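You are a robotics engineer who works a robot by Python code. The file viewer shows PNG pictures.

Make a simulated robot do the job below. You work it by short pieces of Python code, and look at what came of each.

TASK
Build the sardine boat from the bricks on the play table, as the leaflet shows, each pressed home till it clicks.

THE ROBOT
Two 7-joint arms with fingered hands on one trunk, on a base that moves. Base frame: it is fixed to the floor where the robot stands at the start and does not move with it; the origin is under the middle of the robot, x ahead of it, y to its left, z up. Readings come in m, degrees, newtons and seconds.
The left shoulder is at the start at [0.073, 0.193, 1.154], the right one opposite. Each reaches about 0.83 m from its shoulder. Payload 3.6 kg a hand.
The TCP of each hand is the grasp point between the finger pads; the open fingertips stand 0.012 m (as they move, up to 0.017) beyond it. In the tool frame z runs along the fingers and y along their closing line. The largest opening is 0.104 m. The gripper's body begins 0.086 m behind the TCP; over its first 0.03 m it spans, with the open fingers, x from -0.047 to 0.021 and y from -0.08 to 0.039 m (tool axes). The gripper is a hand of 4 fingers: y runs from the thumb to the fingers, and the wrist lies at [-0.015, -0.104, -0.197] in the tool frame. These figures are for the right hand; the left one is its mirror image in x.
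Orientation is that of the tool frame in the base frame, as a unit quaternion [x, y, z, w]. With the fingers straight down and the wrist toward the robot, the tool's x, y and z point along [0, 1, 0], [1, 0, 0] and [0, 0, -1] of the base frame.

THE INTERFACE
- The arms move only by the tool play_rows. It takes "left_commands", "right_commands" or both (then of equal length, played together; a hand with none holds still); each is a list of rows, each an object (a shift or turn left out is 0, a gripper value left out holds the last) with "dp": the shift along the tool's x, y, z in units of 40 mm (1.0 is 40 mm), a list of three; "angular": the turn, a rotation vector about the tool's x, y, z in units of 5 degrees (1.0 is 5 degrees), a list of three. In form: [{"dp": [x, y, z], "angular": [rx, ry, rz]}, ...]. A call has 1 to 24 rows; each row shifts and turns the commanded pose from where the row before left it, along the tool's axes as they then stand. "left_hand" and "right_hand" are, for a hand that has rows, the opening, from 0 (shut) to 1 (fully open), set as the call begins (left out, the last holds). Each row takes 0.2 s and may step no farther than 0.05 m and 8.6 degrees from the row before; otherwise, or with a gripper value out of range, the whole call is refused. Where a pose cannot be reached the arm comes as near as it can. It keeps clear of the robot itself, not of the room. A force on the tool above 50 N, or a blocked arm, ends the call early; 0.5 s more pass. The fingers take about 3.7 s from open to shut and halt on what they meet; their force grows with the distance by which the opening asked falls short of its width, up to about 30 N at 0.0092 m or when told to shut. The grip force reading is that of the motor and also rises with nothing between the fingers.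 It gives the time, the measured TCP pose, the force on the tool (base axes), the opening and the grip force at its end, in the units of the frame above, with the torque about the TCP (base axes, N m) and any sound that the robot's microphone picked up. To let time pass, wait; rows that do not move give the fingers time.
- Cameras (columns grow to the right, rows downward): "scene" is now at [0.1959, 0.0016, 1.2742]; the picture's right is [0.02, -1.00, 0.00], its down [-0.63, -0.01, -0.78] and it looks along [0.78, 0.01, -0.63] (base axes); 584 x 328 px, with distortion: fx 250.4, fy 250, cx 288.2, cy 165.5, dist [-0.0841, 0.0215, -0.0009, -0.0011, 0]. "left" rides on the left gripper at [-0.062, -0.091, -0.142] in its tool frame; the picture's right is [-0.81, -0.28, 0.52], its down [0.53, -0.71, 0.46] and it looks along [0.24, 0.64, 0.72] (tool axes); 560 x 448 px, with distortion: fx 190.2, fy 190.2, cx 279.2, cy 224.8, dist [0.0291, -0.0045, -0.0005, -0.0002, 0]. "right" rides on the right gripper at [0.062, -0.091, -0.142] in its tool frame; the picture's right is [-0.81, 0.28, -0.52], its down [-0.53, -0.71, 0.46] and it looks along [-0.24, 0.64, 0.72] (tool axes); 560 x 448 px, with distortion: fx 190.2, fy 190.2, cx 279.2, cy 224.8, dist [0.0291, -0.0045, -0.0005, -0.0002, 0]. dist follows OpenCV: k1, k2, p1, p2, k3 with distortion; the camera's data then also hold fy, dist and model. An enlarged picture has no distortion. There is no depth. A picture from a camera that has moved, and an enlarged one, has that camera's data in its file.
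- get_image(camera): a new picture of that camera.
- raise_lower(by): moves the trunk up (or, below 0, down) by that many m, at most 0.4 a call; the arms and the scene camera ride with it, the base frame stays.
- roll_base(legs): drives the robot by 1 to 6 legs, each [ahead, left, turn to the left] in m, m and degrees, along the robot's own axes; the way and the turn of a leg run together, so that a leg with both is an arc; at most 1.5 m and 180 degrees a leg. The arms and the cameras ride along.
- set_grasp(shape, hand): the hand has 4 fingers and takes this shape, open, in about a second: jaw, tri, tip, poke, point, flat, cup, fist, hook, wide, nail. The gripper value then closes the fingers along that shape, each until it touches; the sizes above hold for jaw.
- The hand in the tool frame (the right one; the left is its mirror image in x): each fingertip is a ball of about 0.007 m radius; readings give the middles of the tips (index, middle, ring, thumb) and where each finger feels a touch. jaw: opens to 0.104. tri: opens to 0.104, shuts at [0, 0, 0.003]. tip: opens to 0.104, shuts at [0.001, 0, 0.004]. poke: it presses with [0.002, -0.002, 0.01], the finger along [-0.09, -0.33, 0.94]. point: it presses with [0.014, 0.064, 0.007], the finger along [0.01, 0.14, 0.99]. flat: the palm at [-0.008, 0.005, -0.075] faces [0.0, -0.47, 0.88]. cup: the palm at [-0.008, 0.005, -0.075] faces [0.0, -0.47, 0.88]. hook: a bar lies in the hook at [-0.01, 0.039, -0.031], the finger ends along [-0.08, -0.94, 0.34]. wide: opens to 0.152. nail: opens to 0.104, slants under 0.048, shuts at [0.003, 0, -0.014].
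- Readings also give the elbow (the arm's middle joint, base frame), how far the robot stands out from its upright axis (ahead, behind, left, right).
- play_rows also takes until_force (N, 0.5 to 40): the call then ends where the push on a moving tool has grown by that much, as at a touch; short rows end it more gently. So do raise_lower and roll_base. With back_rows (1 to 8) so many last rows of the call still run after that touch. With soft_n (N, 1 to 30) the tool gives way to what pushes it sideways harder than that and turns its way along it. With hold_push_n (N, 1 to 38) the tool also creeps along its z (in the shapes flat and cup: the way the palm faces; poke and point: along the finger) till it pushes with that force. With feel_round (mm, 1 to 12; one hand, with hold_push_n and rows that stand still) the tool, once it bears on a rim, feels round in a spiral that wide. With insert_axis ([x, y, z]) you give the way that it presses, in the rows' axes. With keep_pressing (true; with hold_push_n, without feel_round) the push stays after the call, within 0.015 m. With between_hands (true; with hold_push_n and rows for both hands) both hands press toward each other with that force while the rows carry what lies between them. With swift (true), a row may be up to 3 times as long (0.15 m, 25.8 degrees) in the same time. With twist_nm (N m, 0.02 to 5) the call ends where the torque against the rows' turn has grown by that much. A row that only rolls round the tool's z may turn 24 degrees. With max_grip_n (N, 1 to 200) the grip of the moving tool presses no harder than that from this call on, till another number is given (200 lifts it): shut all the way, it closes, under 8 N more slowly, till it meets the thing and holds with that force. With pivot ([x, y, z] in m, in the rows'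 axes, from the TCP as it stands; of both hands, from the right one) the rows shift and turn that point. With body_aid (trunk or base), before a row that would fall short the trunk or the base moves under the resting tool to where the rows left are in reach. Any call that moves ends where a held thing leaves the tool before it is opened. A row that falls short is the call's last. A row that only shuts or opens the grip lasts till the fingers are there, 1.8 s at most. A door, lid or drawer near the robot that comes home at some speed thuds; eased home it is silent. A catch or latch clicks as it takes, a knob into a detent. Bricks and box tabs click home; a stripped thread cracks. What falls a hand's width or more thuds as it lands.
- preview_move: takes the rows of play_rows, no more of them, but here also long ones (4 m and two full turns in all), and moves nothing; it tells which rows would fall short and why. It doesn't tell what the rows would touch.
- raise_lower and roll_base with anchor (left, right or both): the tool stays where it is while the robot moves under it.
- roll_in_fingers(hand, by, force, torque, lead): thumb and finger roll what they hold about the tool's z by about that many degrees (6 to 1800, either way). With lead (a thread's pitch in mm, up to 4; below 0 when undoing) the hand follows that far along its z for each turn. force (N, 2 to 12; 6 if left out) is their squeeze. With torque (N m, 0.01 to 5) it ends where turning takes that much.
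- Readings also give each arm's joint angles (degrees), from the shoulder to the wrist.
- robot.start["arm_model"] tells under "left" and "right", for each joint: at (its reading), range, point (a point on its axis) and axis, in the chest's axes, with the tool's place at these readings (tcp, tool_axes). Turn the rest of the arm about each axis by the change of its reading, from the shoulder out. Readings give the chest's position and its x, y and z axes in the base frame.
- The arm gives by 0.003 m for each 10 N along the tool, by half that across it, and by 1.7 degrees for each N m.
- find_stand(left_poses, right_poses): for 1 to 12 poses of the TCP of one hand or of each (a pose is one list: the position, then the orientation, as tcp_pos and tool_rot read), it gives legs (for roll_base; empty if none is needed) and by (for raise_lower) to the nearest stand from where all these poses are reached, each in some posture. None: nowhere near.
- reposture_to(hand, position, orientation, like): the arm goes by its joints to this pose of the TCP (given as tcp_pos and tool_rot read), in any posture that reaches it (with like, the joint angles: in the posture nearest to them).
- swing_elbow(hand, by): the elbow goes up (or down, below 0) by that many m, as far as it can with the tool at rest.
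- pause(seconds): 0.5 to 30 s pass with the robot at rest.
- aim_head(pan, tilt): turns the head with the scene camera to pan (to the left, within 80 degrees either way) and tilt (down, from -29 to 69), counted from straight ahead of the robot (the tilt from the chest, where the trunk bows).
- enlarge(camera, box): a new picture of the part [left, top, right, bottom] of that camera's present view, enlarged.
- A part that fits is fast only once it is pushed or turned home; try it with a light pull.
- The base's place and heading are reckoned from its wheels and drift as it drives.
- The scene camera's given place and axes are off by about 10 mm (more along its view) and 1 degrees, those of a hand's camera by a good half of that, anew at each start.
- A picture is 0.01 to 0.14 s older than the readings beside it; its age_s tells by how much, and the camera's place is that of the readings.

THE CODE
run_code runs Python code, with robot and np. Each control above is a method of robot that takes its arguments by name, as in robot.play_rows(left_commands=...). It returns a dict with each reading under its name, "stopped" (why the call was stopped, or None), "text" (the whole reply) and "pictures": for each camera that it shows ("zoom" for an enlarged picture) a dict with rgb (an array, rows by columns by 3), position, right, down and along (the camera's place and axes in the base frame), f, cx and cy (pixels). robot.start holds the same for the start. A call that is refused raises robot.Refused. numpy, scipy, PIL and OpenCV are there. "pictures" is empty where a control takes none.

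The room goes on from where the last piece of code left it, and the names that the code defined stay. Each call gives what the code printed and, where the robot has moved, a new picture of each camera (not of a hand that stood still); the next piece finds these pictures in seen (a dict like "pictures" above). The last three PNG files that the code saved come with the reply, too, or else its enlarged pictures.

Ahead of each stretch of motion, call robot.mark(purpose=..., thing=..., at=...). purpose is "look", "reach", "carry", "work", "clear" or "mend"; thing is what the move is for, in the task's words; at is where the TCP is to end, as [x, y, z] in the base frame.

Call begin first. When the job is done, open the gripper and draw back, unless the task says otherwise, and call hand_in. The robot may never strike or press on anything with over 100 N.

Request:
begin()

```text
The code runs in /workdir/runs/start0.
time_s: 0.0
left_tcp_pos: [0.5257, 0.1846, 0.9104]
left_tool_rot: [0.707, 0.707, 0.0, 0.0]
left_wrist_force: [0.4, 0.1, 0.2]
left_wrist_torque: [0.0, 0.0, 0.06]
left_opening: 0.1038
left_grip_force: 0.1
left_shape: jaw
left_fingertips: [[-0.0061, 0.058, 0.0028], [0.0111, 0.0592, 0.0039], [0.0282, 0.0602, 0.0004], [0.0, -0.0593, 0.0018]]
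left_joint angles: [56.3, 17.7, -10.7, 119.7, 15.9, -105.7, 18.4]
left_elbow: [0.2356, 0.2814, 0.9026]
right_tcp_pos: [0.4135, -0.1995, 0.8984]
right_tool_rot: [0.707, 0.707, 0.0, 0.0]
right_wrist_force: [1.3, 0.8, -0.5]
right_wrist_torque: [0.05, -0.01, -0.02]
right_opening: 0.1037
right_grip_force: 0.0
right_shape: jaw
right_fingertips: [[0.0058, 0.0586, 0.003], [-0.0107, 0.0594, 0.0037], [-0.0279, 0.059, 0.0002], [-0.0004, -0.0597, 0.0022]]
right_joint angles: [38.1, 16.6, -1.5, 143.5, 15.1, -113.3, 15.4]
right_elbow: [0.1504, -0.2819, 0.8639]
trunk travel left (down, up): [-0.388, 0.148]
robot x, y, heading: [-0.0001, -0.0014, -0.0]
stands out: [0.603, 0.262, 0.346, 0.341]
chest position: [0.0553, 0.0007, 1.1651]
chest axes: [[0.8731, 0.0, -0.4875], [0.0, 1.0, 0.0], [0.4875, 0.0, 0.8731]]
head pan, tilt: [0.9, 39.0]
at 0 s; pictures: scene, right, left
```

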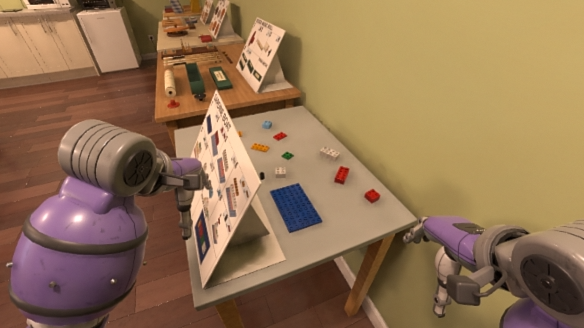

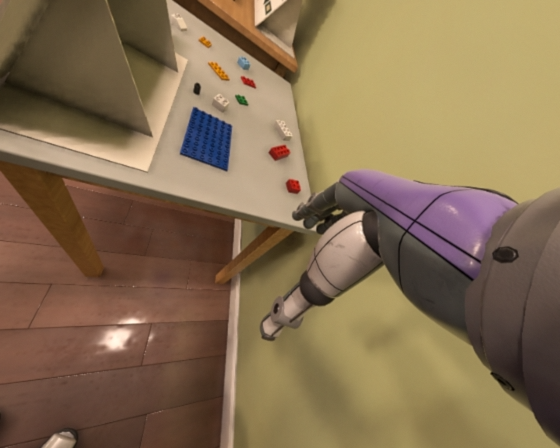

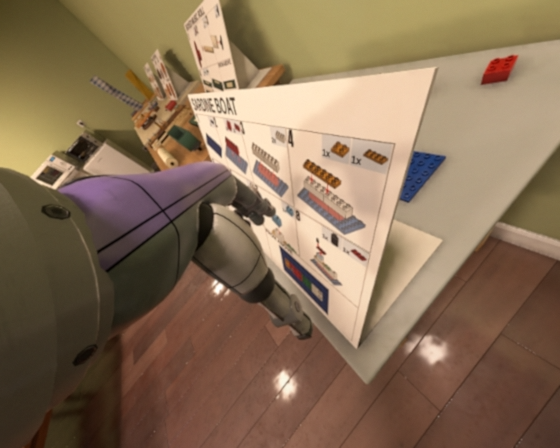

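```python
import json
print(robot.start.keys())
print(robot.start['text'])
print(json.dumps(robot.start['arm_model'],default=str)[:3000])
from PIL import Image
def save(p,name,scale=1):
    im=Image.fromarray(np.asarray(p['rgb']).astype(np.uint8))
    if scale!=1: im=im.resize((int(im.width*scale),int(im.height*scale)),Image.LANCZOS)
    im.save(name)
r=robot.enlarge(camera='scene',box=[170,80,430,310])
print(r['text'])
z=r['pictures']['zoom']; print({k:(v if k!='rgb' else v.shape) for k,v in z.items()})
r2=robot.enlarge(camera='left',box=[180,60,450,350])
print({k:(v if k!='rgb' else v.shape) for k,v in robot.start['pictures']['scene'].items()})
```

```text
dict_keys(['stopped', 'text', 'time_s', 'left_tcp_pos', 'left_tool_rot', 'left_wrist_force', 'left_wrist_torque', 'left_opening', 'left_grip_force', 'left_shape', 'left_fingertips', 'left_joint angles', 'left_elbow', 'right_tcp_pos', 'right_tool_rot', 'right_wrist_force', 'right_wrist_torque', 'right_opening', 'right_grip_force', 'right_shape', 'right_fingertips', 'right_joint angles', 'right_elbow', 'trunk travel left (down, up)', 'robot x, y, heading', 'stands out', 'chest position', 'chest axes', 'head pan, tilt', 'pictures', 'arm_model'])
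time_s: 0.0
left_tcp_pos: [0.5257, 0.1846, 0.9104]
left_tool_rot: [0.707, 0.707, 0.0, 0.0]
left_wrist_force: [0.4, 0.1, 0.2]
left_wrist_torque: [0.0, 0.0, 0.06]
left_opening: 0.1038
left_grip_force: 0.1
left_shape: jaw
left_fingertips: [[-0.0061, 0.058, 0.0028], [0.0111, 0.0592, 0.0039], [0.0282, 0.0602, 0.0004], [0.0, -0.0593, 0.0018]]
left_joint angles: [56.3, 17.7, -10.7, 119.7, 15.9, -105.7, 18.4]
left_elbow: [0.2356, 0.2814, 0.9026]
right_tcp_pos: [0.4135, -0.1995, 0.8984]
right_tool_rot: [0.707, 0.707, 0.0, 0.0]
right_wrist_force: [1.3, 0.8, -0.5]
right_wrist_torque: [0.05, -0.01, -0.02]
right_opening: 0.1037
right_grip_force: 0.0
right_shape: jaw
right_fingertips: [[0.0058, 0.0586, 0.003], [-0.0107, 0.0594, 0.0037], [-0.0279, 0.059, 0.0002], [-0.0004, -0.0597, 0.0022]]
right_joint angles: [38.1, 16.6, -1.5, 143.5, 15.1, -113.3, 15.4]
right_elbow: [0.1504, -0.2819, 0.8639]
trunk travel left (down, up): [-0.388, 0.148]
robot x, y, heading: [-0.0001, -0.0014, -0.0]
stands out: [0.603, 0.262, 0.346, 0.341]
chest position: [0.0553, 0.0007, 1.1651]
chest axes: [[0.8731, 0.0, -0.4875], [0.0, 1.0, 0.0], [0.4875, 0.0, 0.8731]]
head pan, tilt: [0.9, 39.0]
{"left": {"at": [56.33, 17.72, -10.65, 119.68, 15.87, -105.69, 18.39], "range": [[-66.0, 170.0], [-23.0, 147.0], [-147.0, 147.0], [2.0, 144.0], [-164.0, 164.0], [-115.0, 115.0], [-172.0, 172.0]], "point": [[0.02, 0.1246, 0.0], [0.02, 0.1926, 0.0], [0.0942, 0.2211, -0.0494], [0.2846, 0.2825, -0.1418], [0.3244, 0.2596, -0.0568], [0.3482, 0.2001, 0.1283], [0.3985, 0.2001, 0.1061]], "axis": [[0.0, -1.0, 0.0], [0.5544, 0.0, 0.8322], [-0.7927, -0.3044, 0.5281], [0.1465, -0.9361, -0.3197], [-0.1215, 0.3038, -0.945], [-0.1275, -0.9489, -0.2886], [-0.9148, 0.0, 0.4039]], "slides": [false, false, false, false, false, false, false],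 "tcp": [0.5356, 0.1851, 0.007], "tool_axes": [[0.0, 1.0, -0.0001], [0.8731, 0.0, 0.4875], [0.4875, -0.0001, -0.8731]]}, "right": {"at": [38.08, 16.59, -1.49, 143.48, 15.12, -113.28, 15.42], "range": [[-66.0, 170.0], [-23.0, 147.0], [-147.0, 147.0], [2.0, 144.0], [-164.0, 164.0], [-115.0, 115.0], [-172.0, 172.0]], "point": [[0.02, -0.1246, 0.0], [0.02, -0.1926, 0.0], [0.0753, -0.2193, -0.0706], [0.2275, -0.281, -0.2176], [0.2559, -0.2628, -0.127], [0.2552, -0.215, 0.0629], [0.3055, -0.215, 0.0407]], "axis": [[0.0, -1.0, 0.0], [-0.7872, 0.0, -0.6167], [0.591, -0.2855, -0.7544], [-0.1556, -0.9581, 0.2407], [-0.0039, 0.2442, 0.9697], [0.1074, -0.964, 0.2432], [0.9148, 0.0001, -0.4039]], "slides": [false, false, false, false, false, false, false], "tcp": [0.4425, -0.2, -0.0584], "tool_axes": [[-0.0001, 1.0, -0.0001], [0.8731, 0.0001, 0.4875], [0.4875, 0.0, -0.8731]]}}
1.35 times; it has an f, cx and cy of its own
{'position': array([0.1959, 0.0016, 1.2742]), 'right': array([ 0.0165, -0.9999,  0.    ]), 'down': array([-0.6286, -0.0104, -0.7777]), 'along': array([ 0.7776,  0.0128, -0.6287]), 'f': 339.2, 'cx': 273.9, 'cy': 120.0, 'age_s': 0.076, 'rgb': (327, 584, 3)}
{'position': array([0.1959, 0.0016, 1.2742]), 'right': array([ 0.0165, -0.9999,  0.    ]), 'down': array([-0.6286, -0.0104, -0.7777]), 'along': array([ 0.7776,  0.0128, -0.6287]), 'f': 250.4, 'cx': 288.2, 'cy': 165.5, 'fy': 250.0, 'dist': array([-0.0841,  0.0215, -0.0009, -0.0011,  0.    ]), 'model': 'radial', 'age_s': 0.076, 'rgb': (328, 584, 3)}
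at 0 s; pictures: 002_zoom.png, 003_zoom.png
```

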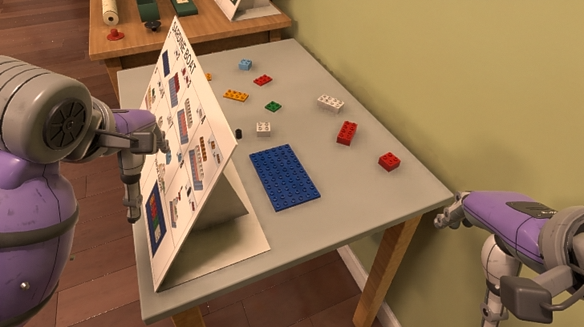

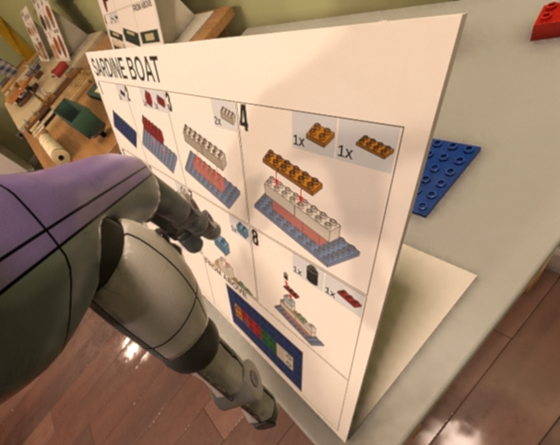

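```python
import cv2
def zoom(cam,box,name=None,scale=1):
    r=robot.enlarge(camera=cam,box=[int(round(b)) for b in box])
    z=r['pictures']['zoom']
    if name: save(z,name,scale)
    return z
z1=zoom('scene',[240,105,400,195],'a.png',2)
z2=zoom('scene',[255,170,345,240],'b.png',2)
z3=zoom('right',[160,0,320,200],'c.png',2)
```

```text
at 0 s; pictures: a.png, b.png, c.png
```

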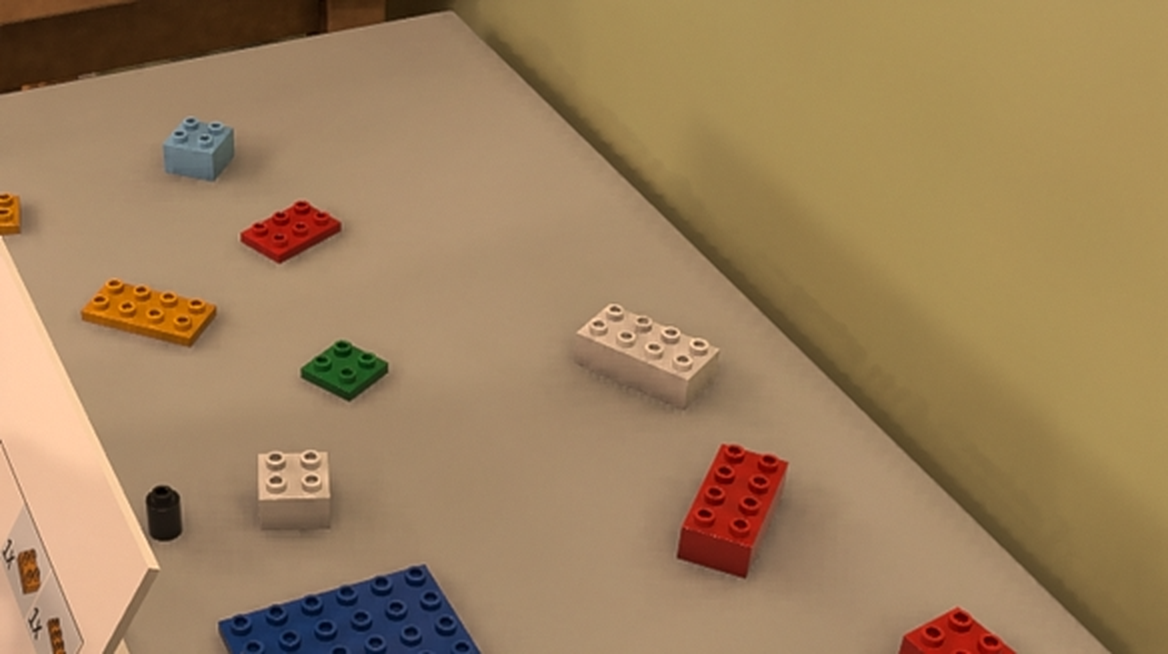

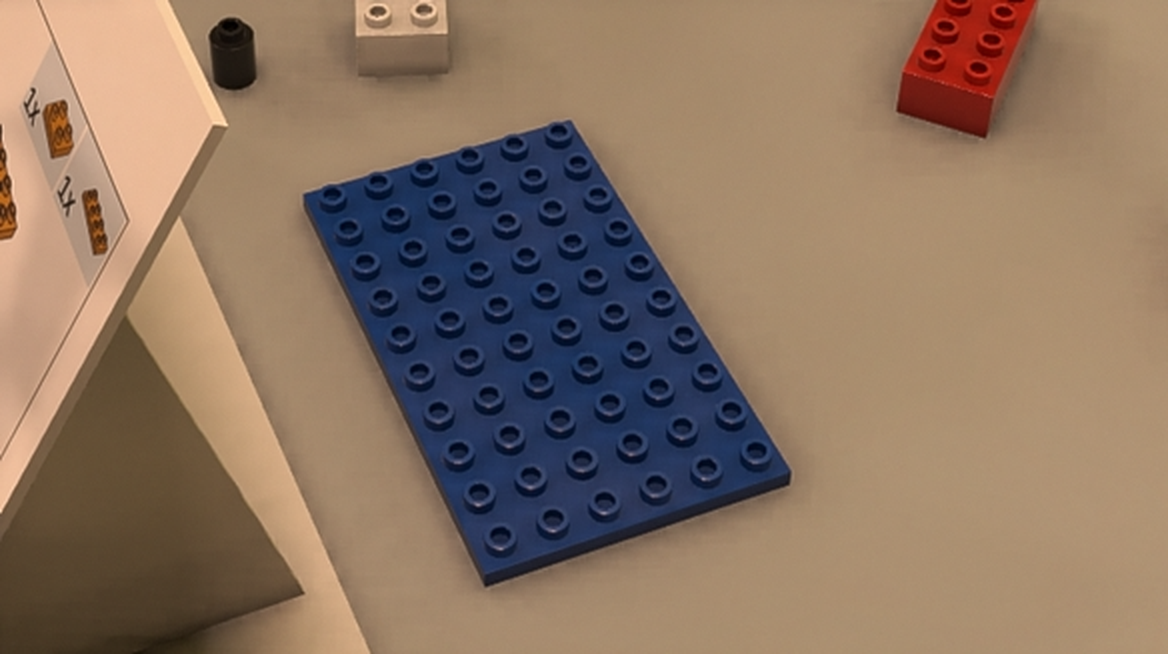

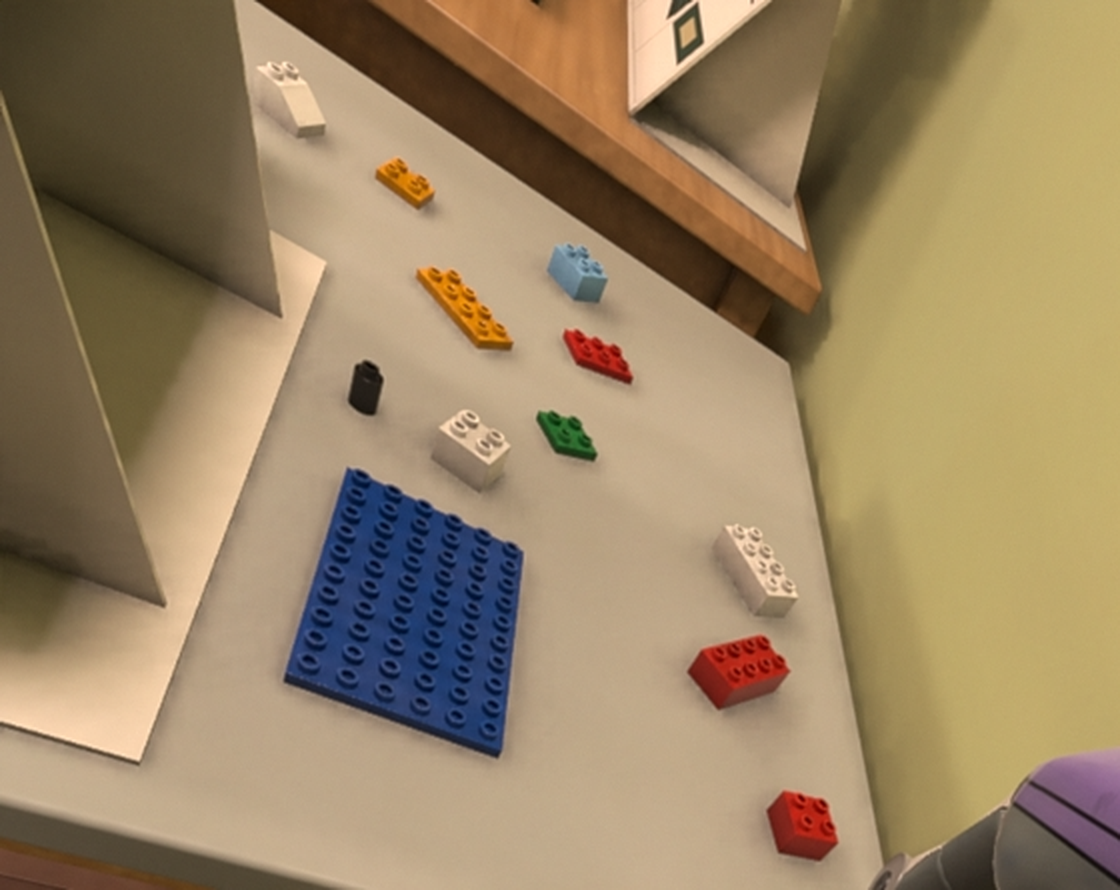

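```python
from scipy.spatial.transform import Rotation as Rot
def Kd(p):
    K=np.array([[p['f'],0,p['cx']],[0,p.get('fy',p['f']),p['cy']],[0,0,1.]])
    d=np.array(p.get('dist',np.zeros(5)),float)
    return K,d
def Rc(p):
    M=np.array([p['right'],p['down'],p['along']],float).T
    U,_,Vt=np.linalg.svd(M); return U@Vt
def ray(p,uv):
    K,d=Kd(p)
    uv=np.array(uv,float).reshape(-1,1,2)
    n=cv2.undistortPoints(uv,K,d).reshape(-1,2)
    v=np.c_[n,np.ones(len(n))]@Rc(p).T
    return v/np.linalg.norm(v,axis=1,keepdims=True)
def onz(p,uv,z):
    v=ray(p,uv); o=np.array(p['position'])
    return o+v*((z-o[2])/v[:,2])[:,None]
def proj(p,X):
    X=np.array(X,float).reshape(-1,3)
    K,d=Kd(p)
    c=(X-np.array(p['position']))@Rc(p)
    uv,_=cv2.projectPoints(c,np.zeros(3),np.zeros(3),K,d)
    return uv.reshape(-1,2)
def tri(obs):
    A=np.zeros((3,3));b=np.zeros(3)
    for p,uv in obs:
        v=ray(p,uv)[0];M=np.eye(3)-np.outer(v,v);A+=M;b+=M@np.array(p['position'])
    X=np.linalg.solve(A,b)
    e=[np.linalg.norm(np.cross(X-np.array(p['position']),ray(p,uv)[0])) for p,uv in obs]
    return X,e
np.set_printoptions(precision=4,suppress=True,linewidth=150)
def h(u,v,s=2): return [(u+.5)/s-.5,(v+.5)/s-.5]
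P=[]
for a,b in [((304,195),(347,468)),((570,121),(523,548)),((790,472),(499,746)),((485,575),(286,676))]:
    X,e=tri([(z2,h(*a)),(z3,h(*b))]);print(X,e);P.append(X)
P=np.array(P);print([np.linalg.norm(P[i]-P[i-1]) for i in range(4)])
S=robot.start['pictures']
for a,b in [((217,91),(189,96)),((262,181),(436,69)),((202,287),(358,348)),((195,305),(366,382))]:
    print(tri([(S['scene'],a),(S['left'],b)]))
zt=P[:,2].mean()-0.006
print(onz(S['scene'],[(195,305),(417,220),(302,106),(175,130),(285,259),(202,287)],zt))
print(onz(S['scene'],[(378,325),(342,275)],0))
print(onz(S['right'],[(226,440),(232,300),(234,225)],0))
```

```text
[0.744  0.0638 0.7364] [np.float64(0.005966461520089962), np.float64(0.005966461520090123)]
[ 0.7656 -0.0242  0.7489] [np.float64(0.004557169978538273), np.float64(0.004557169978538431)]
[ 0.6109 -0.0829  0.7628] [np.float64(0.006098757616738022), np.float64(0.006098757616738021)]
[0.5958 0.002  0.7383] [np.float64(0.007957488621196315), np.float64(0.007957488621196244)]
[np.float64(0.16055347357639077), np.float64(0.09143630718178944), np.float64(0.16610344692331505), np.float64(0.08967791918176905)]
(array([0.9018, 0.2244, 0.9852]), [np.float64(4.155646136107954e-05), np.float64(4.155646136100564e-05)])
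(array([0.5181, 0.0527, 0.9836]), [np.float64(0.0040496786972753045), np.float64(0.004049678697275308)])
(array([0.4563, 0.2015, 0.6974]), [np.float64(0.005114190293948866), np.float64(0.005114190293948822)])
(array([0.4193, 0.2133, 0.6837]), [np.float64(0.002952026064717077), np.float64(0.0029520260647171084)])
[[ 0.3972  0.1955  0.7406]
 [ 0.6246 -0.3429  0.7406]
 [ 1.3152 -0.0468  0.7406]
 [ 1.085   0.4912  0.7406]
 [ 0.5076  0.0141  0.7406]
 [ 0.4354  0.1911  0.7406]]
[[ 0.5998 -0.4089  0.    ]
 [ 0.848  -0.2743  0.    ]]
[[ 0.1596 -0.6017  0.    ]
 [ 0.622  -0.392   0.    ]
 [ 1.0327 -0.1997  0.    ]]
at 0 s; pictures: none, as the robot has not moved
```

```python
def mosaic(cam,p0,corners_uv,boxes,W=1500,H=1100):
    # corners TL,TR,BR,BL in the plain picture p0
    R0=Rc(p0)
    v=ray(p0,corners_uv)@R0
    n=v[:,:2]/v[:,2:]
    Hm=cv2.getPerspectiveTransform(np.float32([[0,0],[W,0],[W,H],[0,H]]),np.float32(n))
    out=np.zeros((H,W,3),np.uint8)
    for b in boxes:
        z=zoom(cam,b)
        K,_=Kd(z)
        M=K@Rc(z).T@R0@Hm
        im=np.asarray(z['rgb']).astype(np.uint8)
        w=cv2.warpPerspective(im,M,(W,H),flags=cv2.INTER_CUBIC|cv2.WARP_INVERSE_MAP)
        m=np.zeros(im.shape[:2],np.uint8);m[3:-3,3:-3]=255
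        m=cv2.warpPerspective(m,M,(W,H),flags=cv2.INTER_NEAREST|cv2.WARP_INVERSE_MAP)
        out[m>0]=w[m>0]
    return out
boxes=[[170,80,430,310]]+[[178,y,275,y+54] for y in range(85,285,45)]
m=mosaic('scene',S['scene'],[(217,91),(261,181),(202,287),(187,163)],boxes)
Image.fromarray(m).save('a.png')
boxes=[[180,60,450,350]]+[[x,y,x+93,y+74] for x in range(183,420,78) for y in range(70,330,62)]
m=mosaic('left',S['left'],[(189,96),(435,69),(357,347),(224,226)],boxes)
Image.fromarray(m).save('b.png')
```

```text
at 0 s; pictures: a.png, b.png
```

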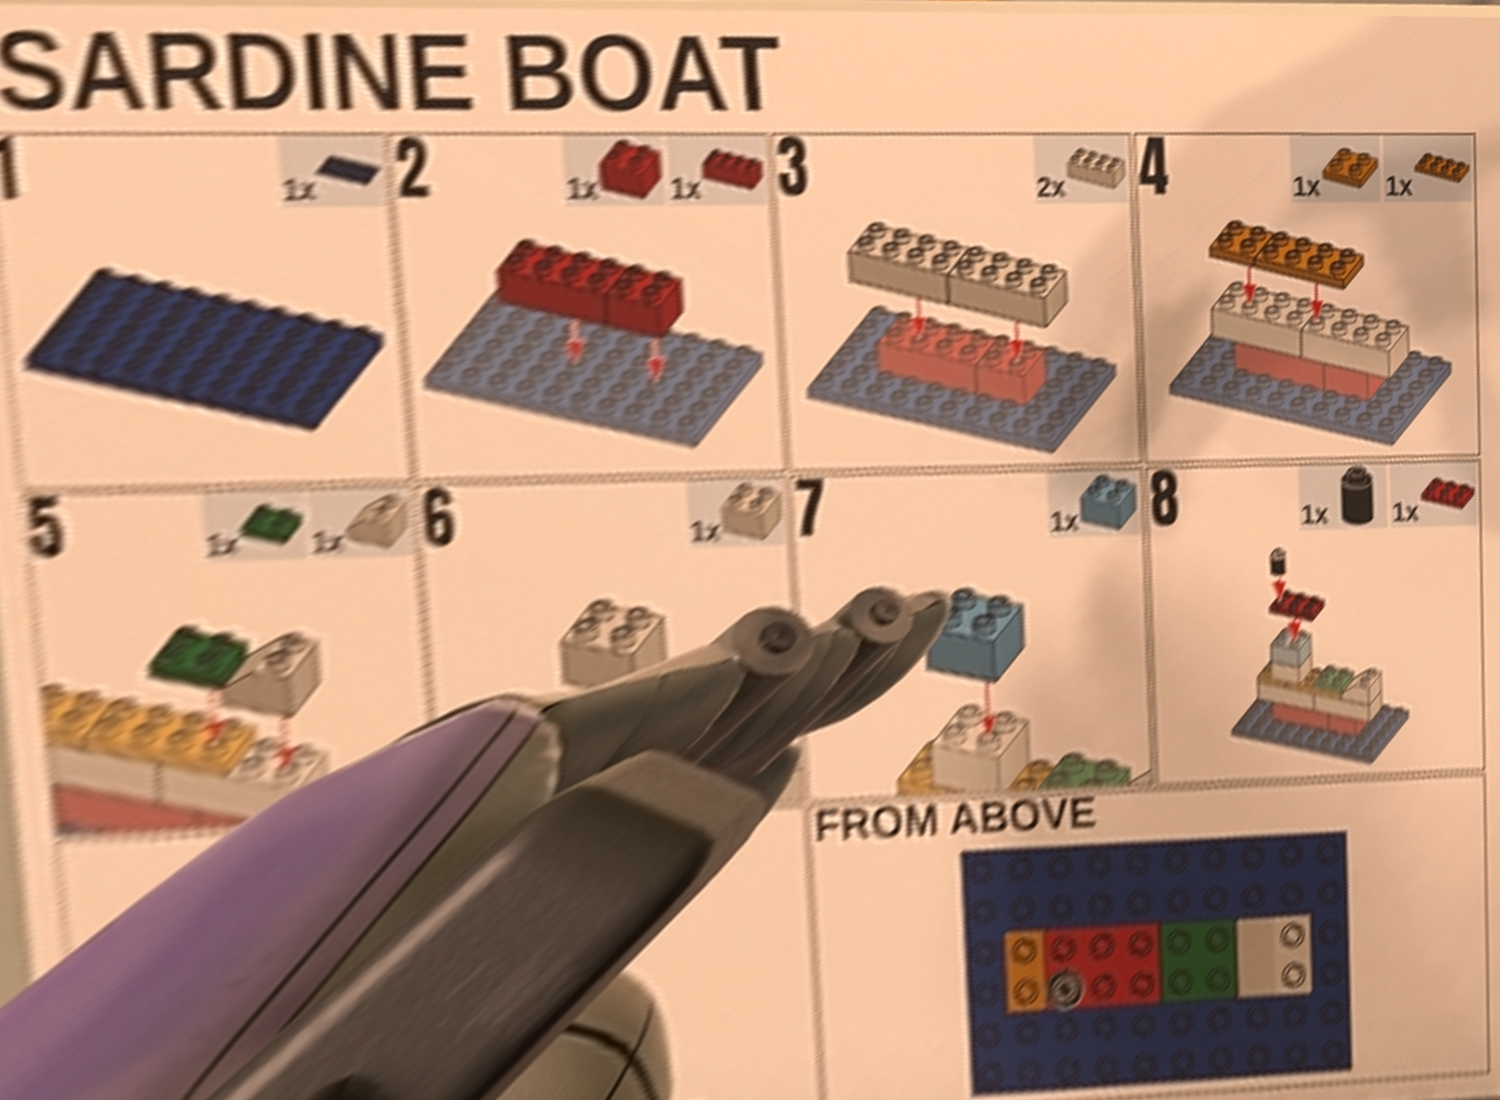

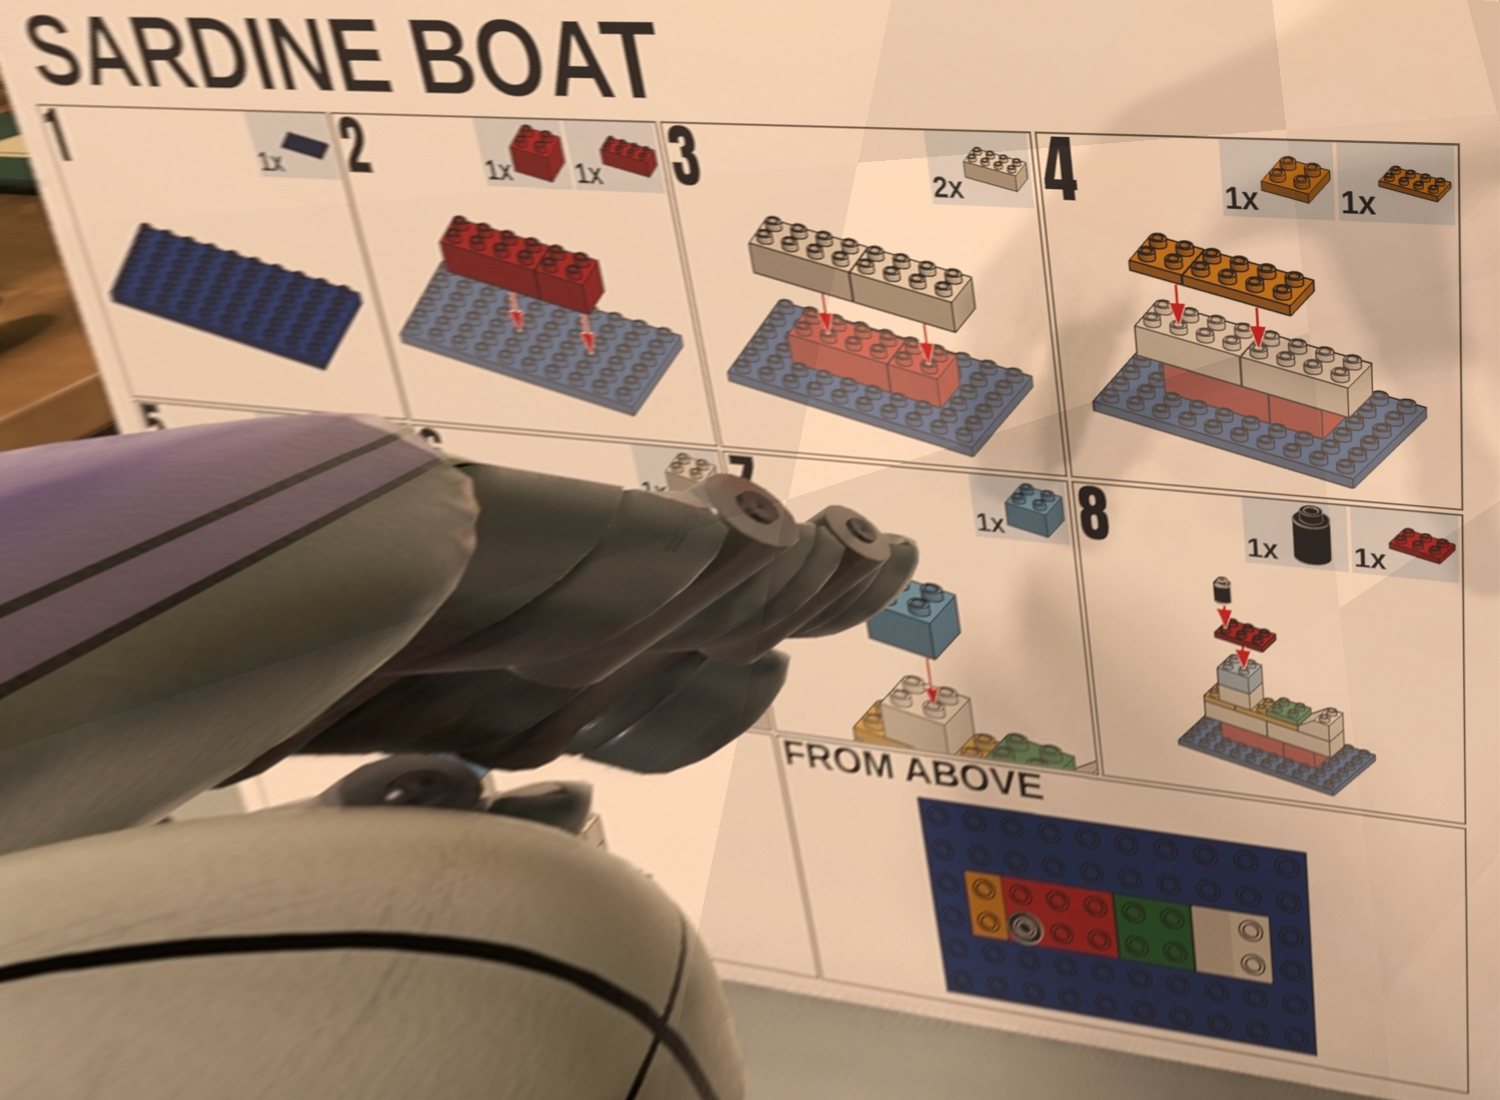

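```python
from scipy.optimize import least_squares
def pnp(p,obj,uv):
    K,d=Kd(p)
    ok,rv,tv=cv2.solvePnP(np.array(obj,float),np.array(uv,float),K,d,flags=cv2.SOLVEPNP_IPPE)
    rv,tv=cv2.solvePnPRefineLM(np.array(obj,float),np.array(uv,float),K,d,rv,tv)
    R=Rc(p)@cv2.Rodrigues(rv)[0]; t=Rc(p)@tv.ravel()+p['position']
    e=proj(p,np.array(obj)@R.T+t)-np.array(uv)
    return R,t,np.abs(e).max()
pt=0.016
obj=np.array([[4.5,2.5,0],[4.5,-2.5,0],[-4.5,-2.5,0],[-4.5,2.5,0]])*pt
for z,uv in [(z2,[(332,194),(558,131),(757,451),(500,536)]),(z3,[(361,477),(512,548),(489,729),(309,660)])]:
    R,t,e=pnp(z,obj,[h(*a) for a in uv]);print(t,Rot.from_matrix(R).as_euler('xyz',degrees=True),e)
za=zoom('right',[240,170,400,350],'a.png',2)
zb=zoom('right',[0,330,150,448],'b.png',1)
zc=zoom('left',[80,40,240,170],'c.png',2)
```

```text
[ 0.6765 -0.0085  0.7456] [-0.0857 -0.3322 22.713 ] 0.24376078290617897
[ 0.7069 -0.0069  0.7338] [ 0.1745  0.1381 22.5294] 0.2915410235567606
at 0 s; pictures: a.png, b.png, c.png
```

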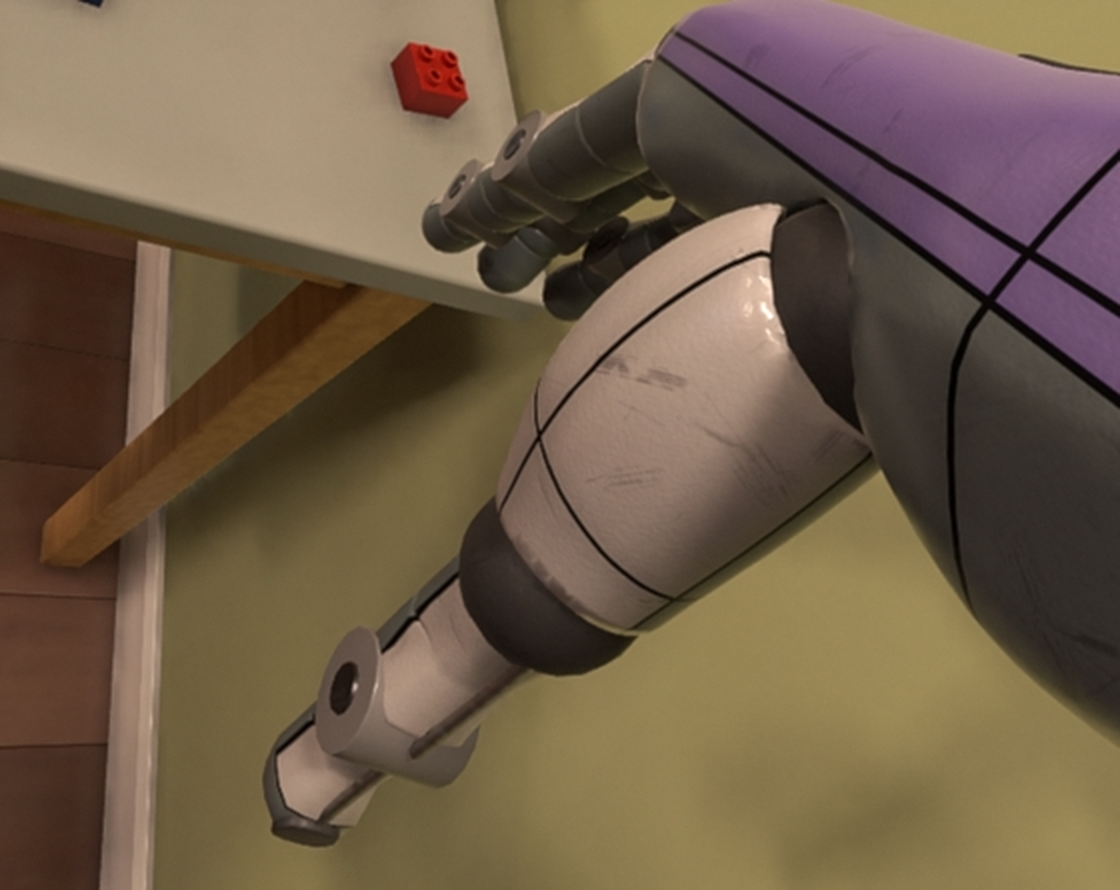

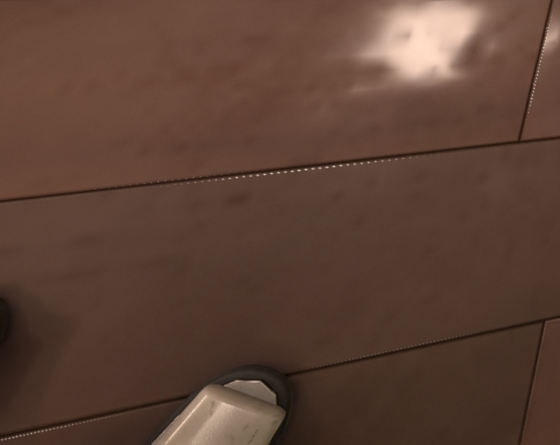

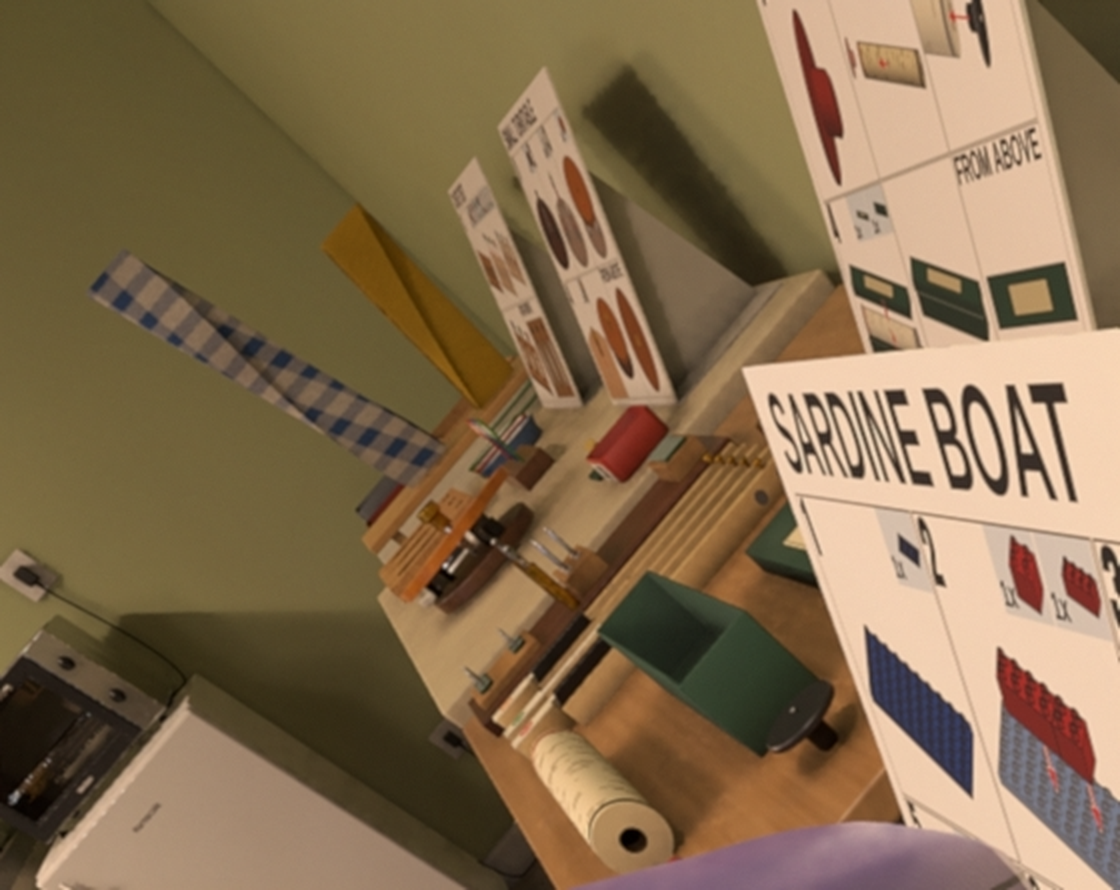

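```python
th=np.radians(22.6)
U=np.array([np.cos(th),np.sin(th),0]);V=np.array([-np.sin(th),np.cos(th),0]);Z=np.array([0,0,1.])
def tuv(X): X=np.array(X); return np.stack([X@U,X@V,X@Z],-1)
def fuv(u,v,z): return u*U+v*V+z*Z
zt=0.724
for n,uv,hh in [('slope',(295,90),.012),('or22',(405,180),.0064),('blue',(578,262),.0192),('or24',(464,305),.0064),('red23',(598,353),.0064),('green',(567,432),.0064),('w22',(475,436),.0192),('black',(368,372),.0192),('w24',(760,562),.0192),('r24',(745,660),.0192),('r22',(810,817),.0192)]:
    print(n,tuv(onz(z3,h(*uv),zt+hh)))
print('leaflet base',tuv(onz(z3,[h(325,264),h(138,761),h(281,316),h(165,604)],zt)))
print('table far corner',tuv(onz(z3,[h(788,362),h(255,0)],zt)))
print('table near edge',tuv(onz(S['right'],[(0,150),(240,209),(310,226)],zt)))
print('legs',tuv(onz(S['right'],[(95,277),(221,283)],0)))
print('wall',tuv(onz(S['right'],[(226,440),(232,300),(234,225)],0)))
print('wheels',onz(S['right'],[(70,430),(2,420)],0.03))
print('scene: table',tuv(onz(S['scene'],[(195,305),(417,220),(302,106),(175,130),(285,259),(202,287)],0.7358)+[0.03,0,-0.012]))
def Rtool(yaw,tilt=0):
    # fingers down; tool y heading = yaw (deg, base frame); tilt about the tool x
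    a=np.radians(yaw); y=np.array([np.cos(a),np.sin(a),0]); z=np.array([0,0,-1.]); x=np.cross(y,z)
    return np.c_[x,y,z]@Rot.from_euler('x',tilt,degrees=True).as_matrix()
def pose7(p,R): return [float(a) for a in p]+[float(a) for a in Rot.from_matrix(R).as_quat()]
for nm,ps in [('plate',[pose7(fuv(.65,-.28,.74),Rtool(112.6))]),('slope',[pose7(fuv(1.1,-.1,.74),Rtool(40))]),('blue',[pose7(fuv(1.08,-.36,.74),Rtool(22))])]:
    r=robot.find_stand(right_poses=ps);print(nm,r['text'] if r else r)
```

```text
slope [[ 1.0964 -0.1384  0.736 ]]
or22 [[ 1.084  -0.2136  0.7304]]
blue [[ 1.0968 -0.3397  0.7432]]
or24 [[ 0.9608 -0.2682  0.7304]]
red23 [[ 1.0065 -0.3644  0.7304]]
green [[ 0.8767 -0.3455  0.7304]]
w22 [[ 0.7934 -0.2877  0.7432]]
black [[ 0.8005 -0.2278  0.7432]]
w24 [[ 0.8225 -0.4862  0.7432]]
r24 [[ 0.7066 -0.4656  0.7432]]
r22 [[ 0.592  -0.5018  0.7432]]
leaflet base [[ 0.9263 -0.1878  0.724 ]
 [ 0.5047 -0.1927  0.724 ]
 [ 0.8458 -0.1782  0.724 ]
 [ 0.5907 -0.1813  0.724 ]]
table far corner [[ 1.2343 -0.5651  0.724 ]
 [ 1.2307 -0.0888  0.724 ]]
table near edge [[ 0.4692 -0.0496  0.724 ]
 [ 0.479  -0.3611  0.724 ]
 [ 0.4853 -0.5508  0.724 ]]
legs [[ 0.4973 -0.0349  0.    ]
 [ 0.5067 -0.5345  0.    ]]
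wall [[-0.0839 -0.6169  0.    ]
 [ 0.4235 -0.601   0.    ]
 [ 0.8767 -0.5813  0.    ]]
wheels [[ 0.0992 -0.1028  0.03  ]
 [ 0.0878  0.0557  0.03  ]]
scene: table [[ 0.4719  0.0173  0.7238]
 [ 0.475  -0.5724  0.7238]
 [ 1.2331 -0.5644  0.7238]
 [ 1.2273  0.026   0.7238]
 [ 0.5043 -0.1945  0.7238]
 [ 0.5058 -0.0017  0.7238]]
plate legs: [[0.225, 0.0, 0.0]]
by: -0.1
slope legs: [[0.45, 0.525, 0.0]]
by: -0.1
blue legs: [[0.675, 0.45, 0.0]]
by: 0.0
at 0 s; pictures: scene
```

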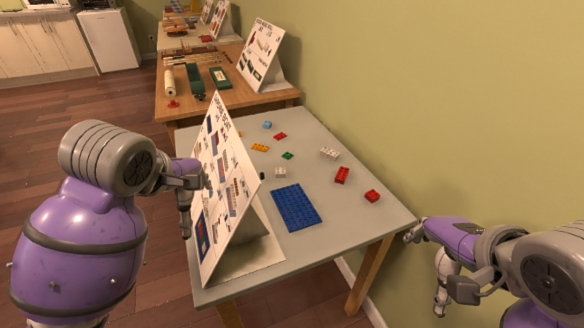

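```python
robot.mark(purpose='look',thing='room between the base and the play table',at=[0.4135,-0.1995,0.8984])
r=robot.aim_head(pan=0,tilt=66);print(r['text'])
save(r['pictures']['scene'],'a.png',2) if 'scene' in r['pictures'] else None
```

```text
time_s: 1.3
left_tcp_pos: [0.5257, 0.1846, 0.9104]
left_tool_rot: [0.707, 0.707, 0.0, 0.0]
left_wrist_force: [-0.3, 0.1, 0.2]
left_wrist_torque: [-0.02, 0.0, -0.01]
left_opening: 0.1038
left_grip_force: 0.2
left_shape: jaw
left_fingertips: [[-0.0061, 0.058, 0.0028], [0.0111, 0.0592, 0.0039], [0.0282, 0.0602, 0.0004], [0.0, -0.0593, 0.0018]]
left_joint angles: [56.3, 17.7, -10.7, 119.7, 15.9, -105.7, 18.4]
left_elbow: [0.2356, 0.2814, 0.9026]
right_tcp_pos: [0.4135, -0.1995, 0.8985]
right_tool_rot: [0.707, 0.707, 0.0, 0.0]
right_wrist_force: [0.1, -0.3, -0.5]
right_wrist_torque: [0.01, 0.0, 0.02]
right_opening: 0.1037
right_grip_force: 0.1
right_shape: jaw
right_fingertips: [[0.0058, 0.0586, 0.003], [-0.0107, 0.0594, 0.0037], [-0.0279, 0.059, 0.0002], [-0.0004, -0.0597, 0.0022]]
right_joint angles: [38.1, 16.6, -1.5, 143.5, 15.1, -113.3, 15.4]
right_elbow: [0.1504, -0.2819, 0.8639]
trunk travel left (down, up): [-0.388, 0.148]
robot x, y, heading: [-0.0001, -0.0014, -0.0]
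stands out: [0.603, 0.262, 0.346, 0.341]
chest position: [0.0553, 0.0007, 1.1651]
chest axes: [[0.8731, 0.0, -0.4875], [0.0, 1.0, 0.0], [0.4875, 0.0, 0.8731]]
head pan, tilt: [0.0, 65.9]
at 1 s; pictures: scene
```

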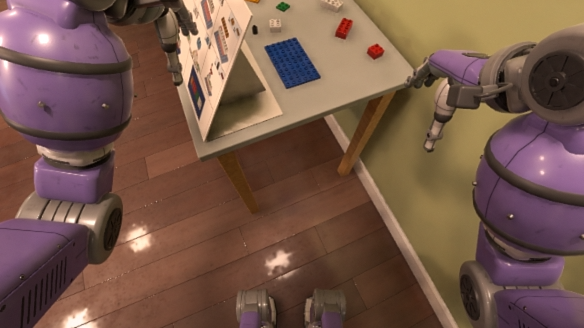

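```python
import time
last=r
AM=robot.start['arm_model']
def fk(hand,q):
    m=AM[hand]; T=np.eye(4); pts=[]
    for i in range(7):
        p=np.array(m['point'][i]);a=np.array(m['axis'][i]);a/=np.linalg.norm(a)
        pts.append(T[:3,:3]@p+T[:3,3])
        R=Rot.from_rotvec(a*np.radians(q[i]-m['at'][i])).as_matrix()
        M=np.eye(4);M[:3,:3]=R;M[:3,3]=p-R@p
        T=T@M
    return T[:3,:3]@np.array(m['tcp'])+T[:3,3],T[:3,:3]@np.array(m['tool_axes']).T,np.array(pts)
C=np.array(r['chest axes']).T;c0=np.array(r['chest position'])
p,R,pts=fk('right',r['right_joint angles']);print(C@p+c0,C@R,pts@C.T+c0)
for e in (2,10,20,30):
    q=list(r['right_joint angles']);q[3]=e
    p,R,pts=fk('right',q);print(e,np.linalg.norm(pts[5]-pts[1]))
sc=seen['scene'];print(sc['position'],onz(sc,[(255,291),(328,290)],0.45))
t0=time.time()
for u in (0.8,0.9,0.95,1.0,1.04):
    rr=robot.find_stand(right_poses=[pose7(fuv(u,-.36,.74),Rtool(22))])
    print(u,rr['text'].replace('\n',' '),tuv(rr['legs'][0][:2]+[0]) if rr.get('legs') else None,time.time()-t0)
```

```text
[ 0.4132 -0.1994  0.8986] [[-0.0003  1.      0.0004]
 [ 1.      0.0003 -0.0007]
 [-0.0007  0.0004 -1.    ]] [[ 0.0728 -0.1239  1.1554]
 [ 0.0728 -0.1919  1.1554]
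 [ 0.0867 -0.2186  1.0668]
 [ 0.1479 -0.2803  0.8642]
 [ 0.2169 -0.2621  0.9295]
 [ 0.3087 -0.2143  1.0957]
 [ 0.3418 -0.2143  1.0518]]
2 0.6009822927236498
10 0.6028609772242068
20 0.6010858630773099
30 0.5947434206449262
[0.1642 0.     1.2351] [[ 0.1217  0.0947  0.45  ]
 [ 0.1239 -0.1142  0.45  ]]
0.8 legs: [[0.225, 0.0, 0.0]] by: -0.2 [ 0.2077 -0.0865  0.    ] 0.31662774085998535
0.9 legs: [[0.225, 0.0, 0.0], [0.0, 0.0, 15.0]] by: -0.3 [ 0.2077 -0.0865  0.    ] 0.6945021152496338
0.95 legs: [[0.3, -0.075, 0.0], [0.0, 0.0, 30.0]] by: -0.2 [ 0.2481 -0.1845  0.    ] 1.1003227233886719
1.0 legs: [[0.375, -0.15, 0.0], [0.0, 0.0, 30.0]] by: -0.2 [ 0.2886 -0.2826  0.    ] 1.4994804859161377
1.04 legs: [[0.675, 0.45, 0.0]] by: 0.0 [0.7961 0.156  0.    ] 1.9046142101287842
at 1 s; pictures: scene
```

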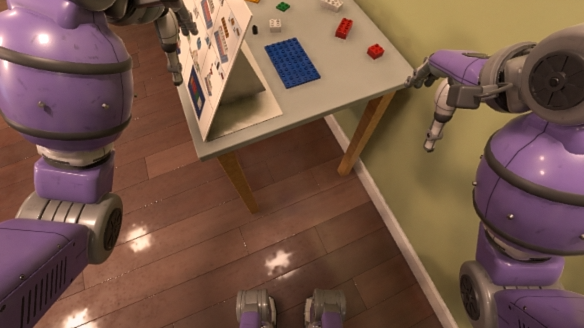

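```python
def cur(hand,r=None):
    r=r or last
    return np.array(r[hand+'_tcp_pos']),Rot.from_quat(r[hand+'_tool_rot']).as_matrix()
def rows_from(p0,R0,poses):
    rows=[]
    for p,R in poses:
        rows.append({'dp':[float(a) for a in R0.T@(p-p0)/0.04],'angular':[float(a) for a in np.degrees(Rot.from_matrix(R0.T@R).as_rotvec())/5]})
        p0,R0=p,R
    return rows
p0,R0=cur('right')
for zz in (0.94,0.84,0.74):
    xs=np.arange(0.6,0.82,0.02)
    pv=robot.preview_move(right_commands=rows_from(p0,R0,[(np.array([x,-0.19,zz]),R0) for x in xs]))
    print(zz,pv['text'])
print(pv.keys())
for x in (0.70,0.73,0.76,0.78):
    pv=robot.preview_move(right_commands=rows_from(p0,R0,[(np.array([x,-0.19,0.74]),R0)]))
    print(x,pv['text'])
```

```text
0.94 right hand would fall short: row 11 (row 11: the arm is stretched; short by 0.021 m and 0.0 degrees; no clear posture reaches the last pose from here; it does with the base 0.1 m ahead and 0.0 to the left; it does with the tool turned by [0.0, -30.0, 0.0] degrees about the base axes; with body_aid the robot looks for a place from which the rows are in reach)
right fingertips at the last pose, as now bent (base frame): [[0.858, -0.184, 0.936], [0.859, -0.201, 0.935], [0.859, -0.218, 0.939], [0.741, -0.19, 0.937]]
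0.84 right hand would fall short: row 10, 11 (row 10: the arm is stretched; short by 0.012 m and 0.0 degrees; the last pose is in reach with the trunk moved by -0.15 m; with body_aid the robot looks for a place from which the rows are in reach)
right fingertips at the last pose, as now bent (base frame): [[0.858, -0.184, 0.836], [0.859, -0.201, 0.835], [0.859, -0.218, 0.839], [0.741, -0.19, 0.837]]
0.74 right hand would fall short: row 9, 10, 11 (row 9: the arm is stretched; short by 0.021 m and 0.0 degrees; the last pose is in reach with the trunk moved by -0.15 m; with body_aid the robot looks for a place from which the rows are in reach)
right fingertips at the last pose, as now bent (base frame): [[0.858, -0.184, 0.736], [0.859, -0.201, 0.735], [0.859, -0.218, 0.739], [0.741, -0.19, 0.737]]
dict_keys(['stopped', 'text', 'right hand would fall short', 'right fingertips at the last pose, as now bent (base frame)', 'pictures'])
0.7 every row is in reach
right fingertips at the last pose, as now bent (base frame): [[0.758, -0.184, 0.736], [0.759, -0.201, 0.735], [0.759, -0.218, 0.739], [0.641, -0.19, 0.737]]
0.73 every row is in reach
right fingertips at the last pose, as now bent (base frame): [[0.788, -0.184, 0.736], [0.789, -0.201, 0.735], [0.789, -0.218, 0.739], [0.671, -0.19, 0.737]]
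0.76 right hand would fall short: row 1 (row 1: the arm is stretched; short by 0.02 m and 0.0 degrees; the last pose is in reach with the trunk moved by -0.05 m; with body_aid the robot looks for a place from which the rows are in reach)
right fingertips at the last pose, as now bent (base frame): [[0.818, -0.184, 0.736], [0.819, -0.201, 0.735], [0.819, -0.218, 0.739], [0.701, -0.19, 0.737]]
0.78 right hand would fall short: row 1 (row 1: the arm is stretched; short by 0.039 m and 0.0 degrees; the last pose is in reach with the trunk moved by -0.1 m; with body_aid the robot looks for a place from which the rows are in reach)
right fingertips at the last pose, as now bent (base frame): [[0.838, -0.184, 0.736], [0.839, -0.201, 0.735], [0.839, -0.218, 0.739], [0.721, -0.19, 0.737]]
at 1 s; pictures: scene
```

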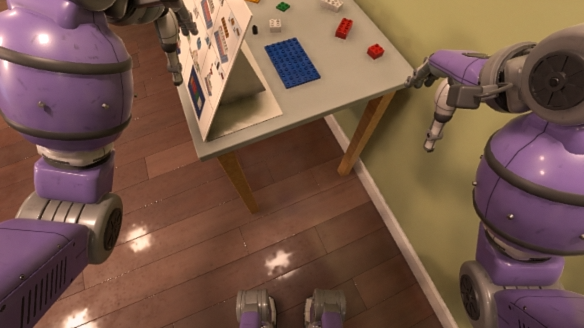

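```python
for x in (0.77,0.79,0.80,0.81,0.82,0.83,0.84,0.86,0.88,0.90):
    pv=robot.preview_move(right_commands=rows_from(p0,R0,[(np.array([x,-0.19,0.74]),R0)]))
    print(x,pv['right hand would fall short'][60:200])
for u,v,yaw,tl in [(1.097,-.34,22,0),(1.097,-.34,22,-15),(1.097,-.34,22,-25),(1.084,-.214,40,0),(1.084,-.214,40,-15),(1.084,-.214,40,-25),(1.096,-.138,50,-25)]:
    rr=robot.find_stand(right_poses=[pose7(fuv(u,v,.74),Rtool(yaw,tl))])
    print(u,v,yaw,tl,Rtool(yaw,tl)[:,2],rr['text'].replace('\n',' '),tuv(rr['legs'][0][:2]+[0]) if rr.get('legs') else None)
```

```text
0.77  degrees; the last pose is in reach with the trunk moved by -0.2 m; with body_aid the robot looks for a place from which the rows are in rea
0.79  degrees; the last pose is in reach with the trunk moved by -0.25 m; with body_aid the robot looks for a place from which the rows are in re
0.8  degrees; the last pose is in reach with the trunk moved by -0.15 m; with body_aid the robot looks for a place from which the rows are in re
0.81  degrees; the last pose is in reach with the trunk moved by -0.2 m; with body_aid the robot looks for a place from which the rows are in rea
0.82  degrees; the last pose is in reach with the trunk moved by -0.2 m; with body_aid the robot looks for a place from which the rows are in rea
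0.83  degrees; the last pose is in reach with the trunk moved by -0.25 m; with body_aid the robot looks for a place from which the rows are in re
0.84  degrees; the last pose is in reach with the trunk moved by -0.3 m; with body_aid the robot looks for a place from which the rows are in rea
0.86  degrees; no clear posture reaches the last pose from here; it does with the base 0.1 m ahead and 0.0 to the left and the trunk moved by -0.
0.88  degrees; no clear posture reaches the last pose from here; it does with the base 0.1 m ahead and 0.0 to the left and the trunk moved by -0.
0.9  degrees; no clear posture reaches the last pose from here; it does with the base 0.1 m ahead and 0.0 to the left and the trunk moved by -0.
1.097 -0.34 22 0 [ 0.  0. -1.] legs: [[0.675, 0.45, 0.0]] by: 0.0 [0.7961 0.156  0.    ]
1.097 -0.34 22 -15 [ 0.24    0.097  -0.9659] legs: [[0.675, 0.45, 0.0]] by: 0.0 [0.7961 0.156  0.    ]
1.097 -0.34 22 -25 [ 0.3918  0.1583 -0.9063] legs: [[0.375, -0.15, 0.0], [0.0, 0.0, 30.0]] by: -0.3 [ 0.2886 -0.2826  0.    ]
1.084 -0.214 40 0 [ 0.  0. -1.] legs: [[0.525, 0.525, 0.0]] by: -0.1 [0.6864 0.2829 0.    ]
1.084 -0.214 40 -15 [ 0.1983  0.1664 -0.9659] legs: [[0.45, 0.525, 0.0]] by: -0.2 [0.6172 0.3118 0.    ]
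1.084 -0.214 40 -25 [ 0.3237  0.2717 -0.9063] legs: [[0.45, 0.525, 0.0]] by: -0.2 [0.6172 0.3118 0.    ]
1.096 -0.138 50 -25 [ 0.2717  0.3237 -0.9063] legs: [[0.45, 0.525, 0.0]] by: -0.2 [0.6172 0.3118 0.    ]
at 1 s; pictures: scene
```

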